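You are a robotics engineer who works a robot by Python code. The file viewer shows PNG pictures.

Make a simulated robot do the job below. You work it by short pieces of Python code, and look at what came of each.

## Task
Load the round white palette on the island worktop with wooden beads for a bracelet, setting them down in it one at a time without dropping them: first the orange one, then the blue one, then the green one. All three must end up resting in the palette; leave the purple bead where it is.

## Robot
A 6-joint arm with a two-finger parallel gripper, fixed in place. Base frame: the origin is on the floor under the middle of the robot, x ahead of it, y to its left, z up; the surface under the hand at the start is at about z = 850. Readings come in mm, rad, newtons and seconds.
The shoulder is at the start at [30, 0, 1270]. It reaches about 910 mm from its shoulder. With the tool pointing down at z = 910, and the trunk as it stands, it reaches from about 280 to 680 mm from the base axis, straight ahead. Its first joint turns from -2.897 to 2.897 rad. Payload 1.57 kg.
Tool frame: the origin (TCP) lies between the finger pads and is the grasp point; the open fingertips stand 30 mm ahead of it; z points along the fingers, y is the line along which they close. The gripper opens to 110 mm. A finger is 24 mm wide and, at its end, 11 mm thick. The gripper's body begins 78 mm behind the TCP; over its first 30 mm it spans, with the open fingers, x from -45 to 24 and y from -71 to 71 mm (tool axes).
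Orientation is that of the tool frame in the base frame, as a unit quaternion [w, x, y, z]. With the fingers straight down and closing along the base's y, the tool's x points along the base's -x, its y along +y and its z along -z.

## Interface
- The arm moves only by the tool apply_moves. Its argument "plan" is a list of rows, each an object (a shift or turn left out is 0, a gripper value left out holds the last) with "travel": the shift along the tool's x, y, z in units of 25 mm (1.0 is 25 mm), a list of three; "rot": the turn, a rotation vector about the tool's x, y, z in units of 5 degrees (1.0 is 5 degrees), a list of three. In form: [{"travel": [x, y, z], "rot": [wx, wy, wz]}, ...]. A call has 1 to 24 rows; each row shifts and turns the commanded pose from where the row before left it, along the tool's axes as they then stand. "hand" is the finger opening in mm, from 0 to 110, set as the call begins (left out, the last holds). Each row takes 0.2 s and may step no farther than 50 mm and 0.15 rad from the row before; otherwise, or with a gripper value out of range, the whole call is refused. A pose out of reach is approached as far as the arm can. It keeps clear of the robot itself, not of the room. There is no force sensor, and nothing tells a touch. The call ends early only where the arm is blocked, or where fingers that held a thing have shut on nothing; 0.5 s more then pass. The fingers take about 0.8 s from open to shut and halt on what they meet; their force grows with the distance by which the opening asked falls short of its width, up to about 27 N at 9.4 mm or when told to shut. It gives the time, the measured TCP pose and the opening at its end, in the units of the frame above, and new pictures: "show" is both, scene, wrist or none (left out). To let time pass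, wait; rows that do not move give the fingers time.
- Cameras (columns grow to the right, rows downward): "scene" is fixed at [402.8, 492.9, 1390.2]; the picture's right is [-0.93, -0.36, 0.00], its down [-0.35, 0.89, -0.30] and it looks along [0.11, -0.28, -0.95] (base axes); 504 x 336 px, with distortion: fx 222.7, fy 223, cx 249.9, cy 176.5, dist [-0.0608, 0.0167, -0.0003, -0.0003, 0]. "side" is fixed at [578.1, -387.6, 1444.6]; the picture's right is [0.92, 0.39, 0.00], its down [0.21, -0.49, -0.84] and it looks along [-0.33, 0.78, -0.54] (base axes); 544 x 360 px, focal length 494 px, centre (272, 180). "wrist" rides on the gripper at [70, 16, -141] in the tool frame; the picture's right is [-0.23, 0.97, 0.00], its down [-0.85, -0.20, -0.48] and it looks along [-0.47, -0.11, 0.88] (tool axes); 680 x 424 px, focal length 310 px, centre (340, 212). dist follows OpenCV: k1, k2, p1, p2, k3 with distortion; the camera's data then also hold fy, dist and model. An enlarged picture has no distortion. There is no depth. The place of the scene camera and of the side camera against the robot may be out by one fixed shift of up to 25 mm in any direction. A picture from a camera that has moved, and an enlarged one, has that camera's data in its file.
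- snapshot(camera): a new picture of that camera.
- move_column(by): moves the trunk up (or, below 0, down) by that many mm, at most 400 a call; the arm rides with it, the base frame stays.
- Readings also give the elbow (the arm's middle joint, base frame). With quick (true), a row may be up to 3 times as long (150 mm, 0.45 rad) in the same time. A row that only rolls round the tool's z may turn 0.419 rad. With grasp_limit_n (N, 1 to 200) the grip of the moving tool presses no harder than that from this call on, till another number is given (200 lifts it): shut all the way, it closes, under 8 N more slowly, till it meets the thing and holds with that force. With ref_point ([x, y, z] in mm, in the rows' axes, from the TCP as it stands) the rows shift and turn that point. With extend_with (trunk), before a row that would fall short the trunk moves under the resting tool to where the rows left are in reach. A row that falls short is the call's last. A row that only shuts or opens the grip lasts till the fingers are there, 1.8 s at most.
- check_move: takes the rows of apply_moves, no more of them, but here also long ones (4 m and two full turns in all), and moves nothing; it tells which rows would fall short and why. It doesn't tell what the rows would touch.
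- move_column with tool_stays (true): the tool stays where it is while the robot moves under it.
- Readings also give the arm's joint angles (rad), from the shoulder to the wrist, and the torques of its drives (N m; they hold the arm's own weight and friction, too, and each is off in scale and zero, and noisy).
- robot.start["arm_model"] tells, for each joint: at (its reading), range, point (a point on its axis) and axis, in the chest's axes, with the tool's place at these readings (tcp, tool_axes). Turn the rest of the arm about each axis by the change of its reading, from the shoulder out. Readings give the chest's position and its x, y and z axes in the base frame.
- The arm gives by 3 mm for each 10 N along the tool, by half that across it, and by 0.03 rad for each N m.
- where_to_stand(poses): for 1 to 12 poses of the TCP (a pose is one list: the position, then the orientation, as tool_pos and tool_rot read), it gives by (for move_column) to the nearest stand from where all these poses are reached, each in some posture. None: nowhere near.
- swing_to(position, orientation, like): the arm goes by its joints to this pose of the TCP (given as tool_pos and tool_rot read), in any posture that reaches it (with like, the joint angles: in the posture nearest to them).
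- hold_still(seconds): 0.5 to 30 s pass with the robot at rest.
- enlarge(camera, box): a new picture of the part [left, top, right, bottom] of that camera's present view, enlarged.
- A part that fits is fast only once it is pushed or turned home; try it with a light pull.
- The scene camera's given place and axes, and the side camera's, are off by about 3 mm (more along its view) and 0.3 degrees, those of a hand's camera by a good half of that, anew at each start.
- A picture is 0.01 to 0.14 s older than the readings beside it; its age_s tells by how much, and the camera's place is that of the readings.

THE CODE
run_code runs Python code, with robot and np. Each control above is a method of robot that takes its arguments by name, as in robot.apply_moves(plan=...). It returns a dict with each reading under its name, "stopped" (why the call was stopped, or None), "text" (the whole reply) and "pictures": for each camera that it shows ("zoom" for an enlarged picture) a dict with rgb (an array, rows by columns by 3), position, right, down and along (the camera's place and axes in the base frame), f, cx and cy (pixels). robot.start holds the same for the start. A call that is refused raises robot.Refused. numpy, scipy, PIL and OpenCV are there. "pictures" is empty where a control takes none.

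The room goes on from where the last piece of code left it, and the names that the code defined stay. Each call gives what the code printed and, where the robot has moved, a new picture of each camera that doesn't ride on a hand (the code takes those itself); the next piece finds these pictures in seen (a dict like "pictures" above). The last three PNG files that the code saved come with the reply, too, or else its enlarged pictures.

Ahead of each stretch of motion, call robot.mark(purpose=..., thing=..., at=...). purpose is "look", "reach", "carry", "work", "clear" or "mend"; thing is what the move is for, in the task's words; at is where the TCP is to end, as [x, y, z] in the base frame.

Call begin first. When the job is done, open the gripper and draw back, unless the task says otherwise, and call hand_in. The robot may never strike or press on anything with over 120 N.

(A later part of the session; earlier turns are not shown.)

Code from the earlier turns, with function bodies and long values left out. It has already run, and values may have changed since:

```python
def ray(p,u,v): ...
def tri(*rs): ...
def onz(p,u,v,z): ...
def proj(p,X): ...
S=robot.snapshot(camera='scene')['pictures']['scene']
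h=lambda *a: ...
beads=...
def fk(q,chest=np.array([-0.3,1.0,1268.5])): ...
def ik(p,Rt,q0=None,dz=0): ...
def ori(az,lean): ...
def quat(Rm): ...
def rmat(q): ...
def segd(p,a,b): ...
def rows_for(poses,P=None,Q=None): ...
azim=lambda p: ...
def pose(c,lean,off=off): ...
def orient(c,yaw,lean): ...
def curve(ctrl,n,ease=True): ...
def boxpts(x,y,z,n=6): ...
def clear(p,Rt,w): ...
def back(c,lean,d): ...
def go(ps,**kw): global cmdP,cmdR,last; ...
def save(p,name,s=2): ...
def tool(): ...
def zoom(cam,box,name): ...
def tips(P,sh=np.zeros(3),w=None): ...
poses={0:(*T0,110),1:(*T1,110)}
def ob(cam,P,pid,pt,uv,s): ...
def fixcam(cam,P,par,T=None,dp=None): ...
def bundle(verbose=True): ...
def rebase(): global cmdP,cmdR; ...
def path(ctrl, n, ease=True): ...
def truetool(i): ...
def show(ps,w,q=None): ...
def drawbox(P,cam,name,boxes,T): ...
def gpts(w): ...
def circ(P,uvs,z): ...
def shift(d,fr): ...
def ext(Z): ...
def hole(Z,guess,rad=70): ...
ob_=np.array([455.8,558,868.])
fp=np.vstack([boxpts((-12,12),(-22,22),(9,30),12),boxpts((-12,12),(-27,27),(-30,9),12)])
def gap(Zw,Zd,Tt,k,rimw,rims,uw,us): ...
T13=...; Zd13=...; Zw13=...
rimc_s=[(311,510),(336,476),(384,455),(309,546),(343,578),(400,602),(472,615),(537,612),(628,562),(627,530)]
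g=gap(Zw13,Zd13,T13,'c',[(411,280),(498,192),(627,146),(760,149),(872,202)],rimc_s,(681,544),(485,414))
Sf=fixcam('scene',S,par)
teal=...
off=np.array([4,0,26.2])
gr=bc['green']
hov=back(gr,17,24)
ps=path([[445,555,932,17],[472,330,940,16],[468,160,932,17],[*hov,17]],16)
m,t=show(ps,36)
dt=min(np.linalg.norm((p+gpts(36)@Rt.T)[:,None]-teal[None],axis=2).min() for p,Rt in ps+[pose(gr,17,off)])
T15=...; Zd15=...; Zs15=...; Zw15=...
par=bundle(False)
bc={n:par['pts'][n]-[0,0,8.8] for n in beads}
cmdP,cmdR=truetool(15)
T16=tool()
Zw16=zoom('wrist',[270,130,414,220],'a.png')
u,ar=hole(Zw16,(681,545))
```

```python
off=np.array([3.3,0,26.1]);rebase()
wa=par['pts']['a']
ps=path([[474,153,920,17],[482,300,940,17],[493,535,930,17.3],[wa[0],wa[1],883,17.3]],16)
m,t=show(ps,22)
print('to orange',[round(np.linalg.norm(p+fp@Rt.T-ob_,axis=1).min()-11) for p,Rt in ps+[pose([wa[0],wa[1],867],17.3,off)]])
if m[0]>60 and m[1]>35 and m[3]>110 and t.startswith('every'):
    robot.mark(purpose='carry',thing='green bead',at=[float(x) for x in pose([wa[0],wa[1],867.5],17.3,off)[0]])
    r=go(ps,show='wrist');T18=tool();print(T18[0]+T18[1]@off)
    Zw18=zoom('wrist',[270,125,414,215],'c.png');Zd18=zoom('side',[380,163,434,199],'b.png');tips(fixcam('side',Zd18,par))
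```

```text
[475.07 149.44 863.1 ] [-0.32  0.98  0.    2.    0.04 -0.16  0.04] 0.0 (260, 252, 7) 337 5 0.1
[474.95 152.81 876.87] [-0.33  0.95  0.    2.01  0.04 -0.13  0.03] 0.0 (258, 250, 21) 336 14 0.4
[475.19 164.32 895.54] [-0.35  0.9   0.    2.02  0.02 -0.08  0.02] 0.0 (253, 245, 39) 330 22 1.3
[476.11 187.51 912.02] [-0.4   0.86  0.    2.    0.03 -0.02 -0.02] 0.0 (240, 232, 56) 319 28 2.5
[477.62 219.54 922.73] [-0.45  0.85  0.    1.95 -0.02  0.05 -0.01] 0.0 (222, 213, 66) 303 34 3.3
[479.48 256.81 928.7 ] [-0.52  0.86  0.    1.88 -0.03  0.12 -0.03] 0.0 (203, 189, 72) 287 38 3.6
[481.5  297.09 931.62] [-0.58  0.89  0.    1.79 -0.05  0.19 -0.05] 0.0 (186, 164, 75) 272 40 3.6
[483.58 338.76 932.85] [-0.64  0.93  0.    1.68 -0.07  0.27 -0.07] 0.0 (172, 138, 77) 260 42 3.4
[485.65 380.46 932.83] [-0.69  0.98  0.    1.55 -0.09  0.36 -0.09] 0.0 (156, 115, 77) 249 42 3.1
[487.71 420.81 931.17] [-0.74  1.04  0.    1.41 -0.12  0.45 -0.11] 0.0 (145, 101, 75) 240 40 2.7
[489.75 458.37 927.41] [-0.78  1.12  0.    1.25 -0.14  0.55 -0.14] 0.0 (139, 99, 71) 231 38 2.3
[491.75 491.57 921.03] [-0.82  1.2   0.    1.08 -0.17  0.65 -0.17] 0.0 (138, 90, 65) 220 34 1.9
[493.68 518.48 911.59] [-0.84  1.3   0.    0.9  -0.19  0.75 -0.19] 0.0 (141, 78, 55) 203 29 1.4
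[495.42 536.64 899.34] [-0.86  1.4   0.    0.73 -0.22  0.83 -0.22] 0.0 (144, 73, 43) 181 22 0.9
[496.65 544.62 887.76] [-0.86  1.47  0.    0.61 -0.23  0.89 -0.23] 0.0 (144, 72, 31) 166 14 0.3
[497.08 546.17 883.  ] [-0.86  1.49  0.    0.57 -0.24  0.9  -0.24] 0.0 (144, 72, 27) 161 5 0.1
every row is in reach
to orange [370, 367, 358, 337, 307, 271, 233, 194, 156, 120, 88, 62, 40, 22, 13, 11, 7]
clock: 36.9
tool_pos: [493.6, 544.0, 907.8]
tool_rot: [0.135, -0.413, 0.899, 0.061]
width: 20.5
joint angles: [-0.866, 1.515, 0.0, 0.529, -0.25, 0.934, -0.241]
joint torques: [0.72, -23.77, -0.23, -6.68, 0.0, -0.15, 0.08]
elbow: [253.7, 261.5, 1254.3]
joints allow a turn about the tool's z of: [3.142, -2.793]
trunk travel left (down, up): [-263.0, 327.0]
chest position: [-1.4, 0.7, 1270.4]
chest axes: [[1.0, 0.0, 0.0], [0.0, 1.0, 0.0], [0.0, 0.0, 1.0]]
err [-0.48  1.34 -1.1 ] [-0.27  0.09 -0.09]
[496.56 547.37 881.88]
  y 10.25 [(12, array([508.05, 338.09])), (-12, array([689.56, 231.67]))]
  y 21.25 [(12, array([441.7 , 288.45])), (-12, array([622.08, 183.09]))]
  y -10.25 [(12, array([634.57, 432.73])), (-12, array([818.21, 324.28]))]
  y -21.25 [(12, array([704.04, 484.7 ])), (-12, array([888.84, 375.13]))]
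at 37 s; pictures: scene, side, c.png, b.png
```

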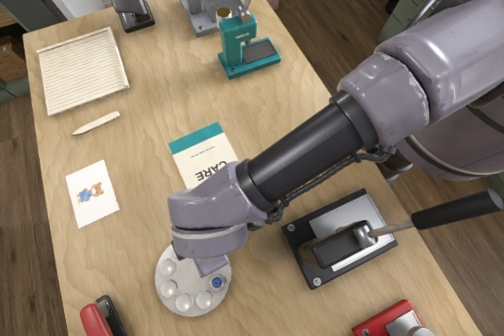

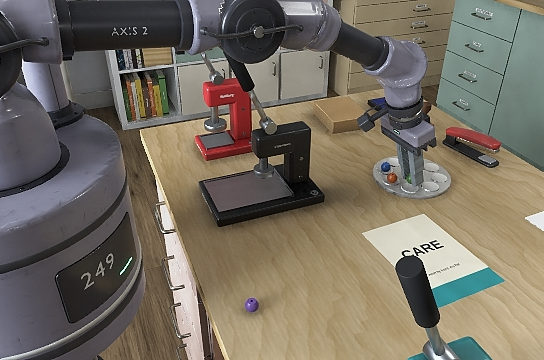

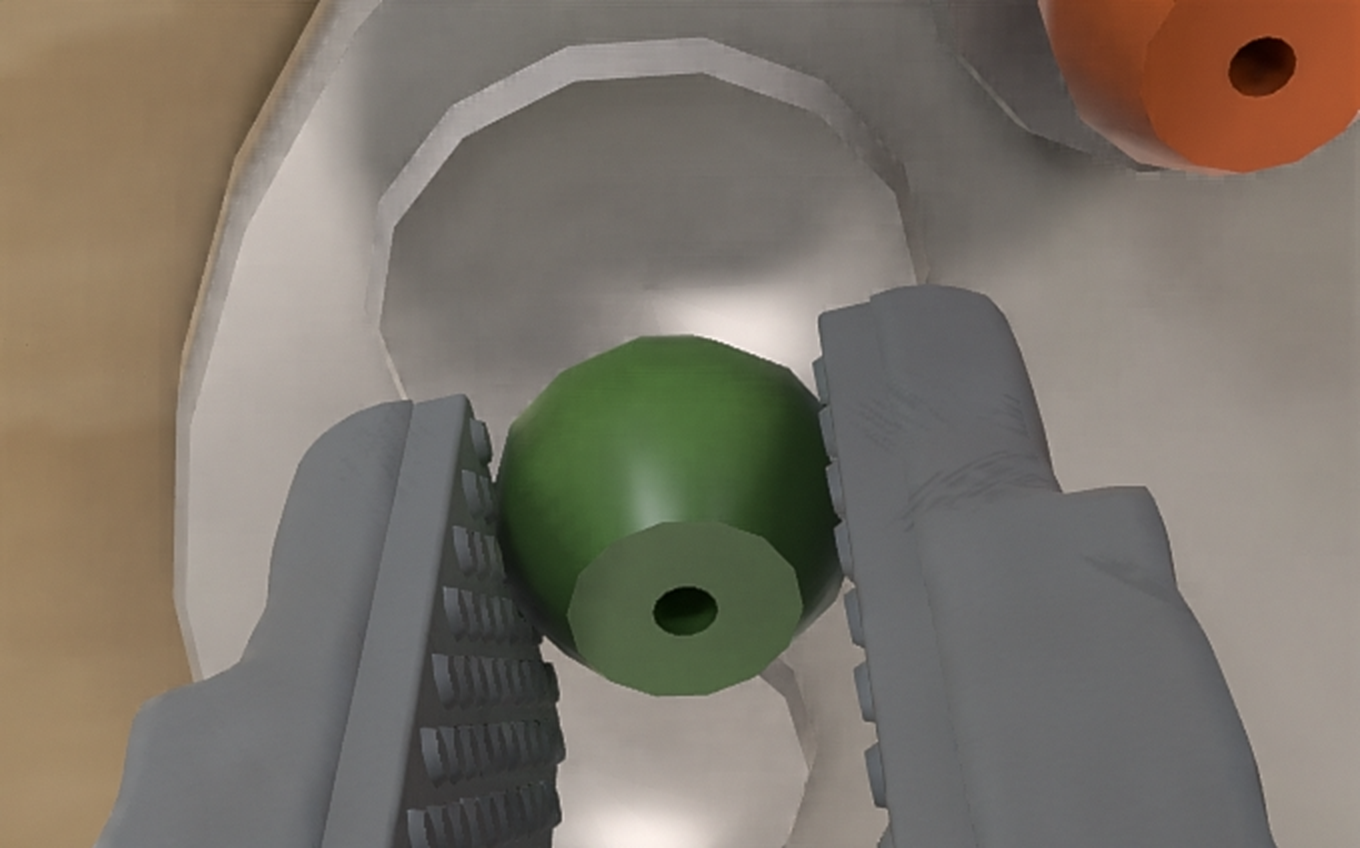

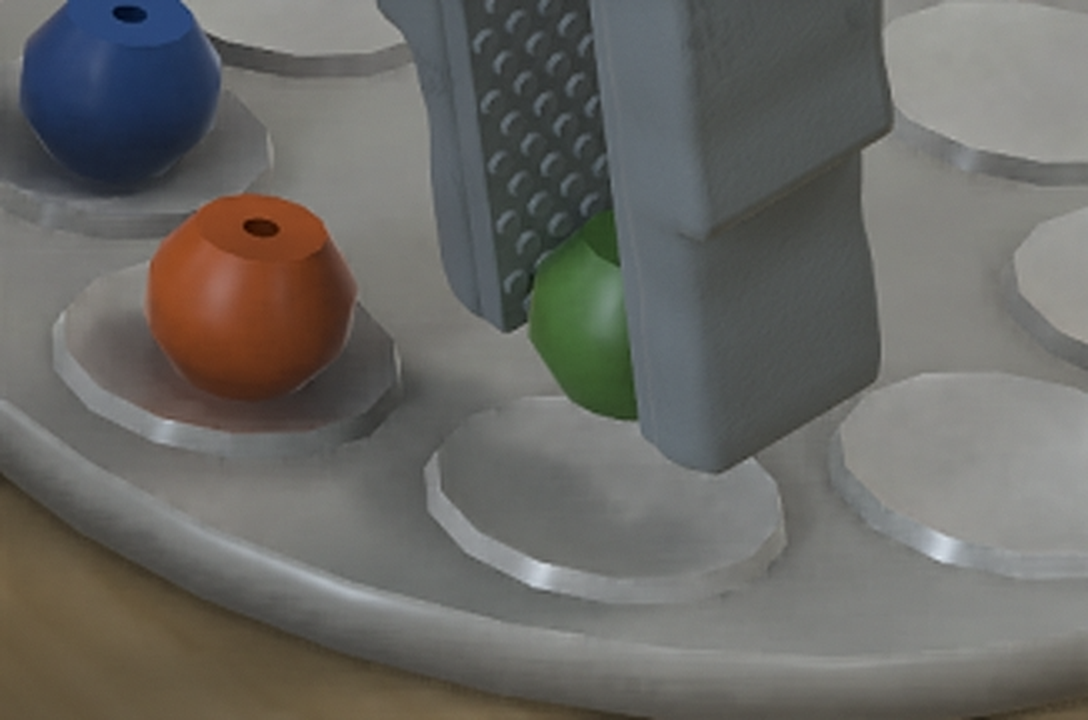

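```python
rima_s=[(437,452),(464,420),(521,398),(442,493),(477,532),(541,561),(614,578),(686,578),(745,558),(780,525),(776,484)]
g=gap(Zw18,Zd18,T18,'a',[(379,327),(395,228),(464,140),(577,82),(707,74),(820,116),(897,196)],rima_s,(685.5,611),(647,240))
rd=T18[0]+T18[1]@off-[wa[0],wa[1],867.4];print(g,'by readings',rd)
dz=-(0.5*(g[2]+1.8)+0.5*rd[2])-0.9;d=[-(g[0]+rd[0])/2+0.3,-(g[1]+rd[1])/2-0.3,dz];print(d)
rebase();ps=shift(d,[.3,.6,.82,.94,1]);t=robot.check_move(plan=rows_for(ps))['text'];print(t)
if -17<dz<-14.5 and t.startswith('every'):
    r=go(ps,show='wrist');T19=tool();print(T19[0]+T19[1]@off)
    Zw19=zoom('wrist',[270,125,414,215],'c.png');Zd19=zoom('side',[380,163,434,199],'b.png')
```

```text
[497.12 546.99]
[497.05 546.32]
[497.11 547.03 861.22] 0.18637055163769314 [496.56 546.73 892.06] 0.15638865602364432
[-0.55 -0.3  13.24] by readings [-0.52  1.21 14.48]
[np.float64(0.8334095552229599), np.float64(-0.7561977281584291), np.float64(-15.657867292603612)]
every row is in reach
clock: 38.3
tool_pos: [492.6, 543.4, 893.7]
tool_rot: [0.136, -0.413, 0.899, 0.061]
width: 20.5
joint angles: [-0.864, 1.567, 0.0, 0.469, -0.251, 0.941, -0.246]
joint torques: [1.09, -22.0, -0.19, -6.03, -0.15, -0.14, -0.01]
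elbow: [253.9, 259.4, 1234.6]
joints allow a turn about the tool's z of: [3.142, -2.618]
trunk travel left (down, up): [-263.0, 327.0]
chest position: [-1.6, 0.6, 1270.4]
chest axes: [[1.0, 0.0, 0.0001], [0.0, 1.0, 0.0001], [-0.0001, -0.0001, 1.0]]
err [-1.83  0.16  1.56] [ 0.05 -0.1  -0.01]
[495.61 546.8  867.79]
at 38 s; pictures: scene, side, c.png, b.png
```

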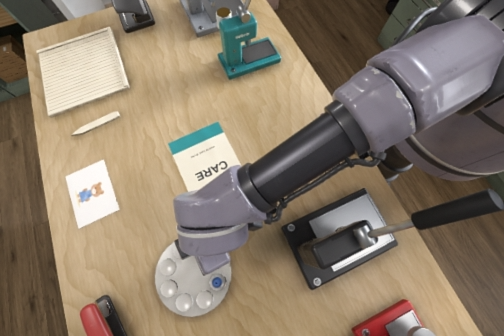

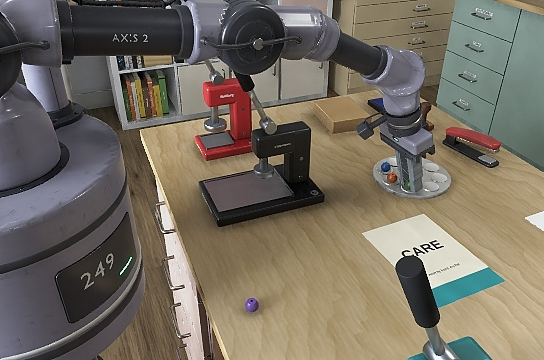

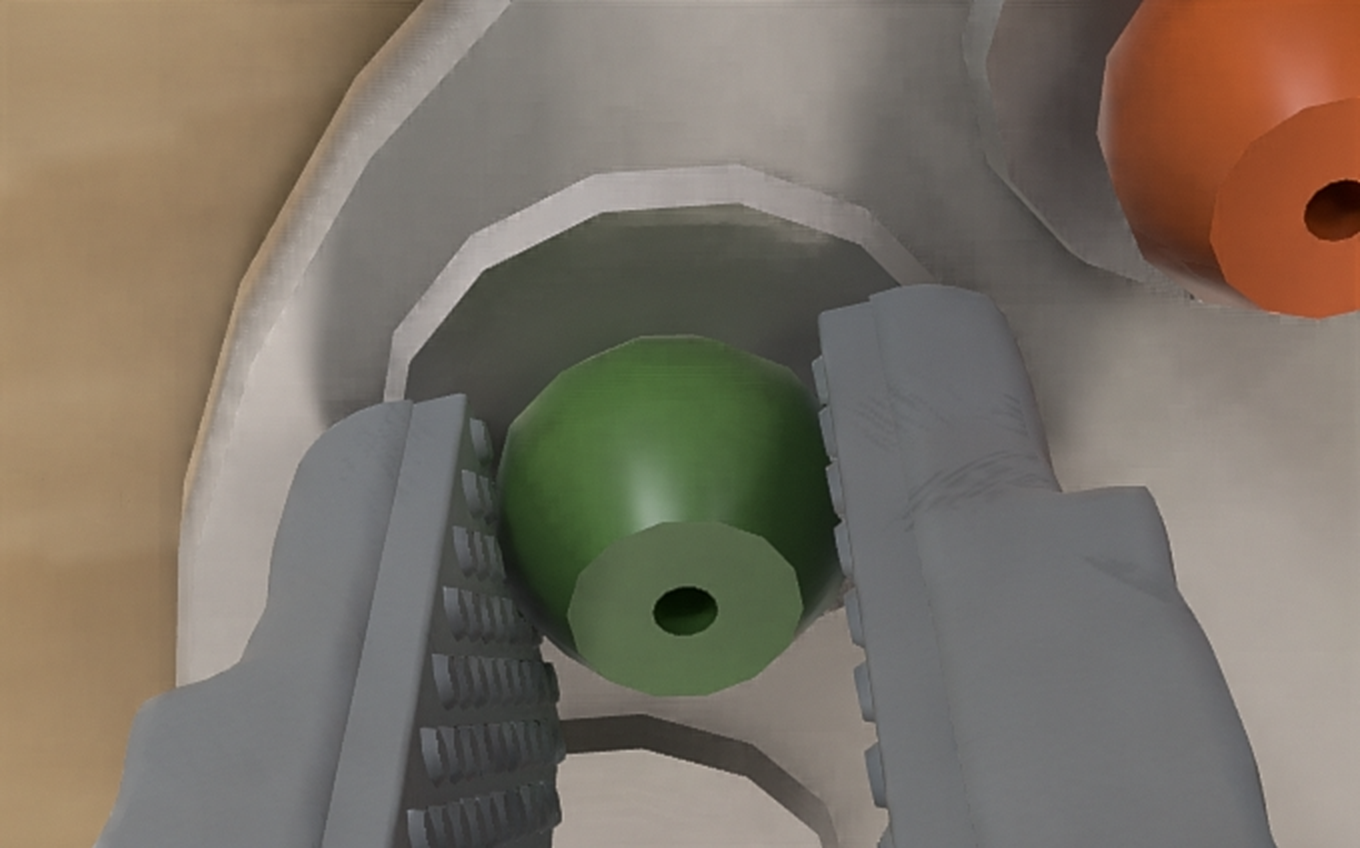

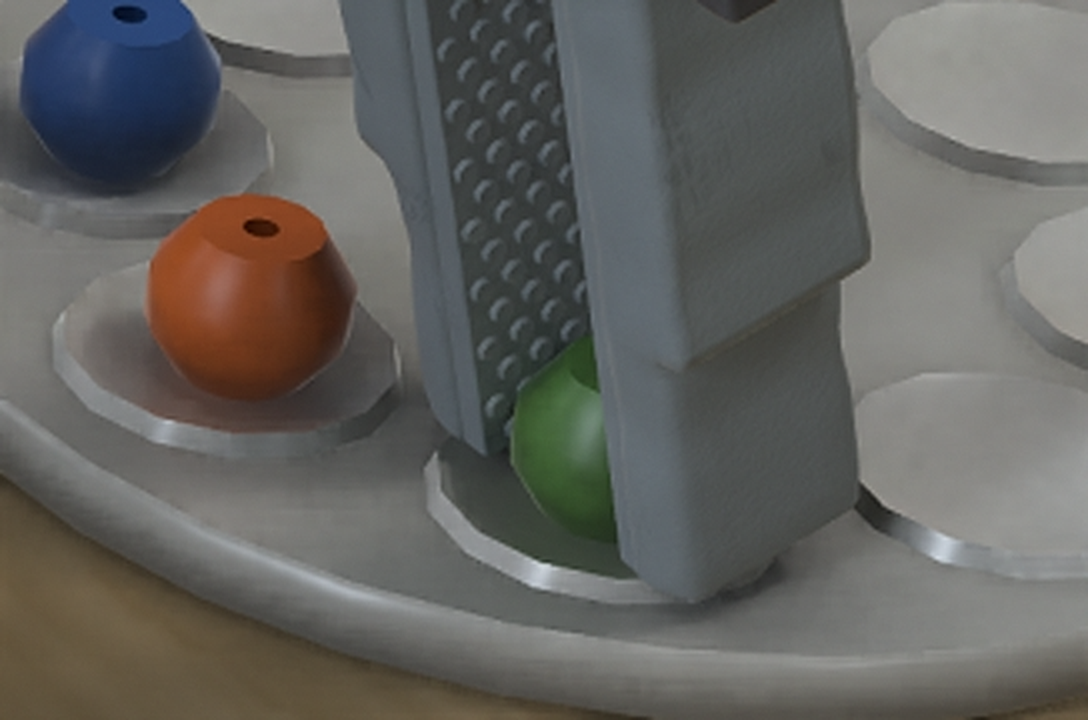

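```python
g=gap(Zw19,Zd19,T19,'a',[(410,362),(484,271),(603,213),(742,205),(862,246)],rima_s,(685.5,611),(628,364));print(g)
if g[2]<-0.7:
    robot.mark(purpose='clear',thing='green bead',at=[float(x) for x in pose([485,440,975],17,off)[0]])
    rebase();r=go([(cmdP,cmdR)],hand=30,show='wrist');T20=tool()
    Zw20=zoom('wrist',[275,110,449,218],'c.png');Zd20=zoom('side',[380,163,434,199],'b.png')
```

```text
[497.57 547.29]
[497.05 546.32]
[497.25 547.05 861.42] 0.4116918240231494 [497.2  545.98 877.53] 0.5015963478836335
[-0.05 -1.06 -1.49]
clock: 38.8
tool_pos: [494.2, 543.8, 891.2]
tool_rot: [0.136, -0.413, 0.899, 0.061]
width: 30.8
joint angles: [-0.864, 1.569, 0.0, 0.469, -0.25, 0.939, -0.246]
joint torques: [0.51, -22.41, -0.14, -6.72, -0.04, -0.14, -0.02]
elbow: [251.1, 261.7, 1233.4]
joints allow a turn about the tool's z of: [3.142, -2.618]
trunk travel left (down, up): [-263.0, 327.0]
chest position: [-1.3, 0.9, 1270.4]
chest axes: [[1.0, 0.0, -0.0001], [0.0, 1.0, -0.0001], [0.0001, 0.0001, 1.0]]
err [ 1.6  0.4 -2.5] [0. 0. 0.]
at 39 s; pictures: scene, side, c.png, b.png
```

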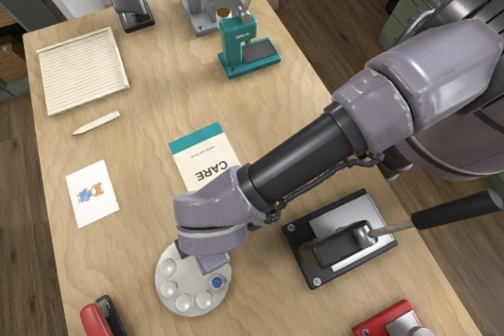

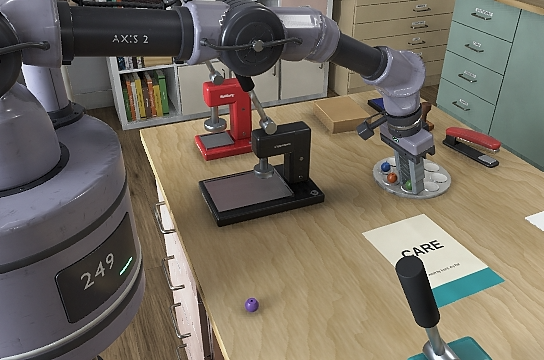

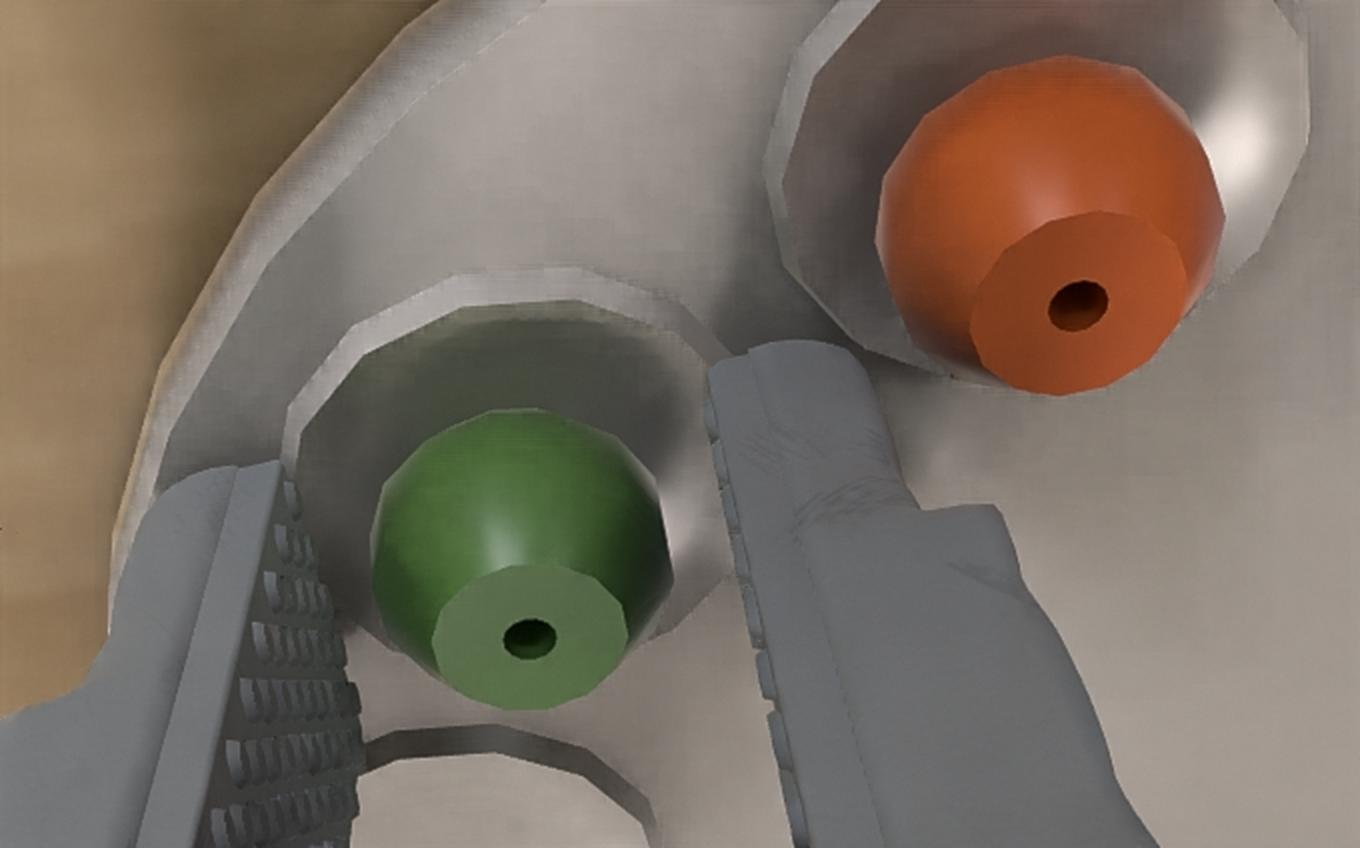

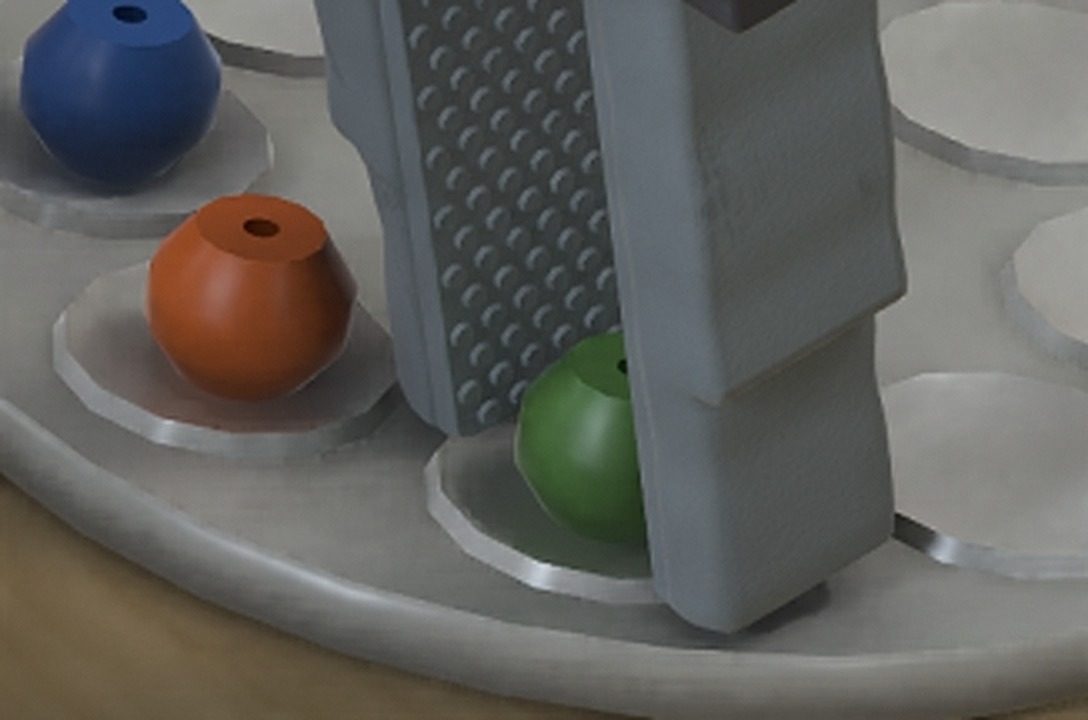

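```python
rebase()
r=go(shift([-2,-2,40],[.2,.6,1]))
ps=path([[492,520,950,17],[485,440,975,17]],7)
m,t=show(ps,110)
if m[0]>60 and m[1]>35 and m[3]>110 and t.startswith('every'):
    r=go(ps,hand=110)
Zf1=zoom('scene',[140,225,245,325],'a.png');Zf2=zoom('side',[365,145,460,208],'b.png');Zf3=zoom('side',[230,235,380,335],'c.png')
```

```text
clock: 39.9
tool_pos: [491.4, 541.0, 934.1]
tool_rot: [0.136, -0.413, 0.898, 0.062]
width: 30.8
joint angles: [-0.864, 1.412, 0.0, 0.668, -0.236, 0.887, -0.23]
joint torques: [0.77, -23.15, -0.4, -6.74, -0.07, -0.26, -0.02]
elbow: [254.5, 264.0, 1288.7]
joints allow a turn about the tool's z of: [3.142, -2.793]
trunk travel left (down, up): [-263.0, 327.0]
chest position: [-1.4, 0.8, 1270.4]
chest axes: [[1.0, 0.0, 0.0], [0.0, 1.0, -0.0001], [0.0, 0.0001, 1.0]]
err [-0.8 -0.8  2.9] [0.11 0.03 0.06]
[494.75 541.44 911.38] [-0.86  1.39  0.    0.7  -0.24  0.87 -0.22] 0.0 (148, 77, 55) 182 7 0.1
[493.44 529.85 925.72] [-0.85  1.31  0.    0.83 -0.22  0.82 -0.21] 0.0 (147, 83, 69) 201 18 0.5
[491.48 510.68 942.07] [-0.84  1.21  0.    0.99 -0.2   0.75 -0.19] 0.0 (146, 95, 86) 222 25 0.9
[489.24 487.14 956.2 ] [-0.81  1.12  0.    1.14 -0.18  0.69 -0.17] 0.0 (147, 111, 100) 235 27 1.2
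[487.14 464.14 966.52] [-0.79  1.05  0.    1.26 -0.16  0.63 -0.16] 0.0 (147, 111, 110) 244 25 1.2
[485.6  446.81 972.8 ] [-0.77  1.    0.    1.34 -0.15  0.59 -0.15] 0.0 (149, 113, 117) 250 18 1.0
[485. 440. 975.] [-0.77  0.98  0.    1.37 -0.15  0.58 -0.15] 0.0 (149, 114, 119) 251 7 0.4
every row is in reach
clock: 41.7
tool_pos: [481.4, 436.2, 1003.1]
tool_rot: [0.136, -0.372, 0.917, 0.058]
width: 110.1
joint angles: [-0.764, 0.979, 0.0, 1.37, -0.133, 0.576, -0.166]
joint torques: [0.1, -20.25, -0.15, -5.63, -0.11, -0.18, 0.07]
elbow: [247.9, 212.7, 1430.7]
joints allow a turn about the tool's z of: [3.142, -2.793]
trunk travel left (down, up): [-263.0, 327.0]
chest position: [-1.4, 0.7, 1270.4]
chest axes: [[1.0, 0.0, 0.0], [0.0, 1.0, 0.0], [0.0, 0.0, 1.0]]
err [-0.38 -0.69  2.18] [0.21 0.21 0.21]
at 42 s; pictures: scene, side, a.png, b.png, c.png
```

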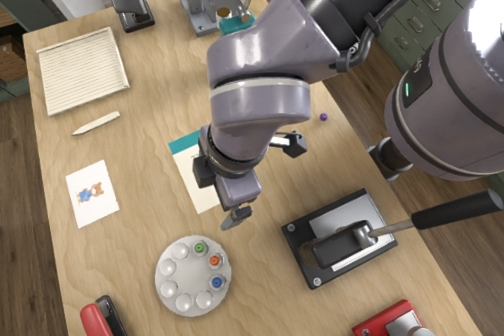

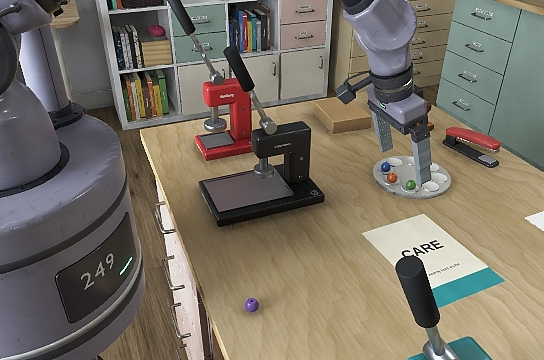

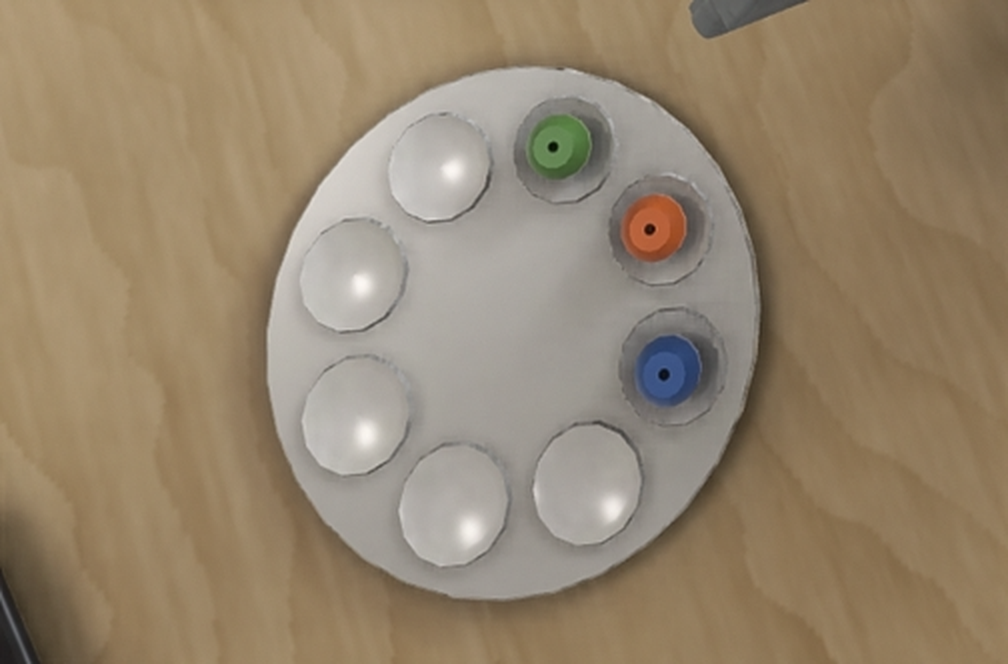

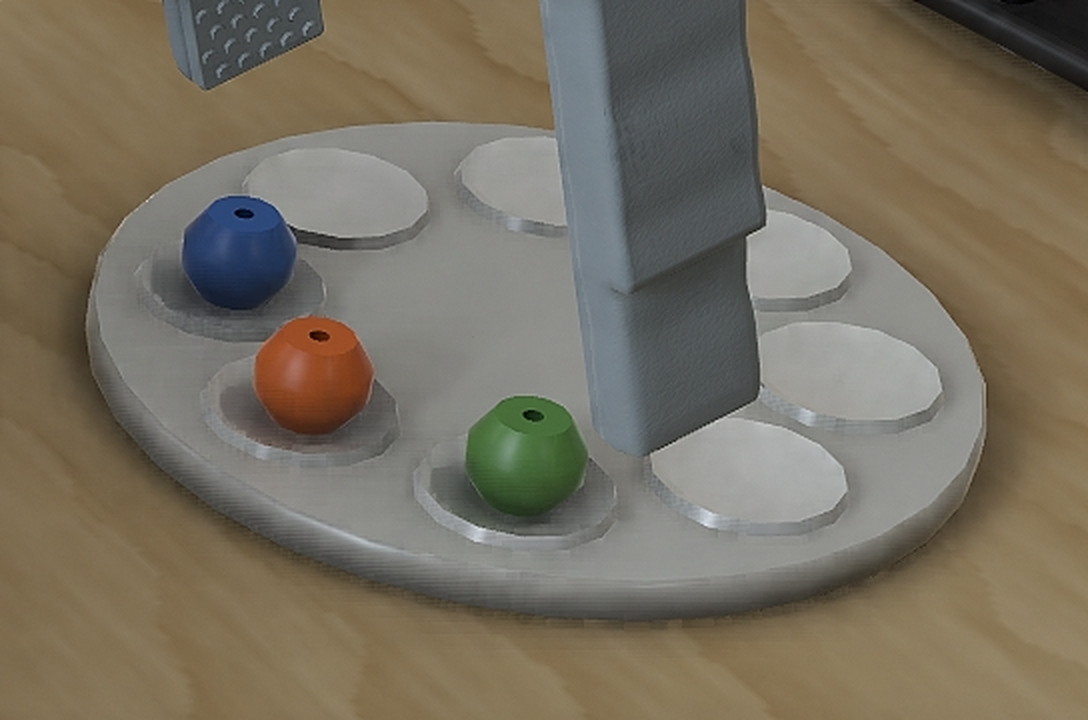

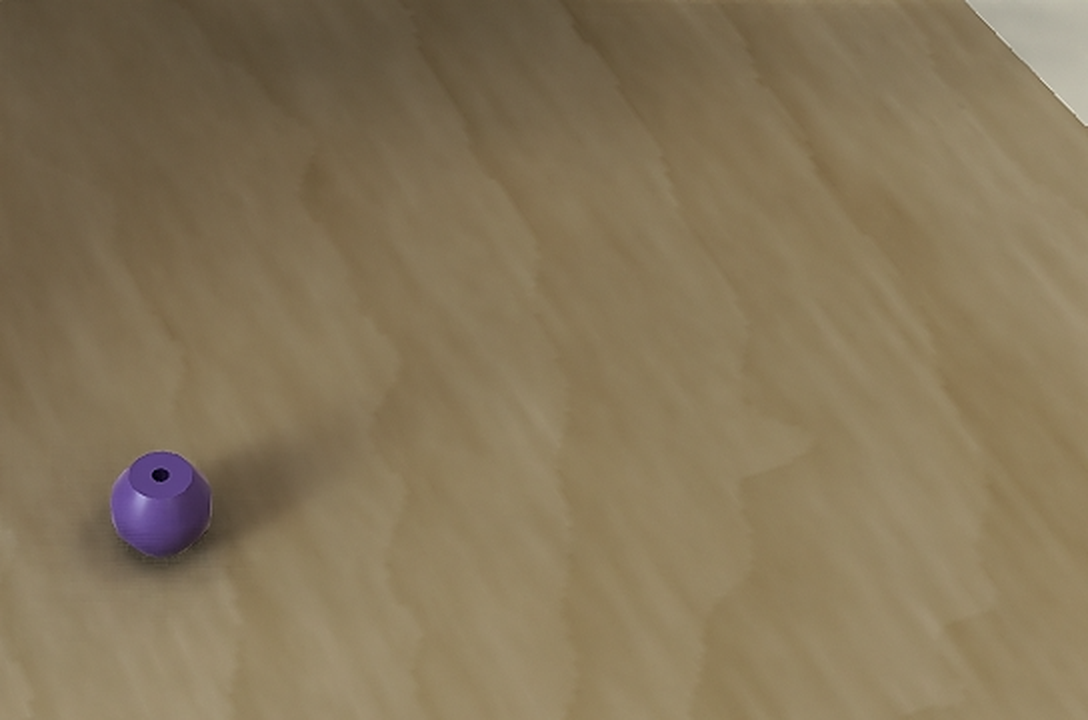

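Request:
hand_in()

```text
Handed in.
```

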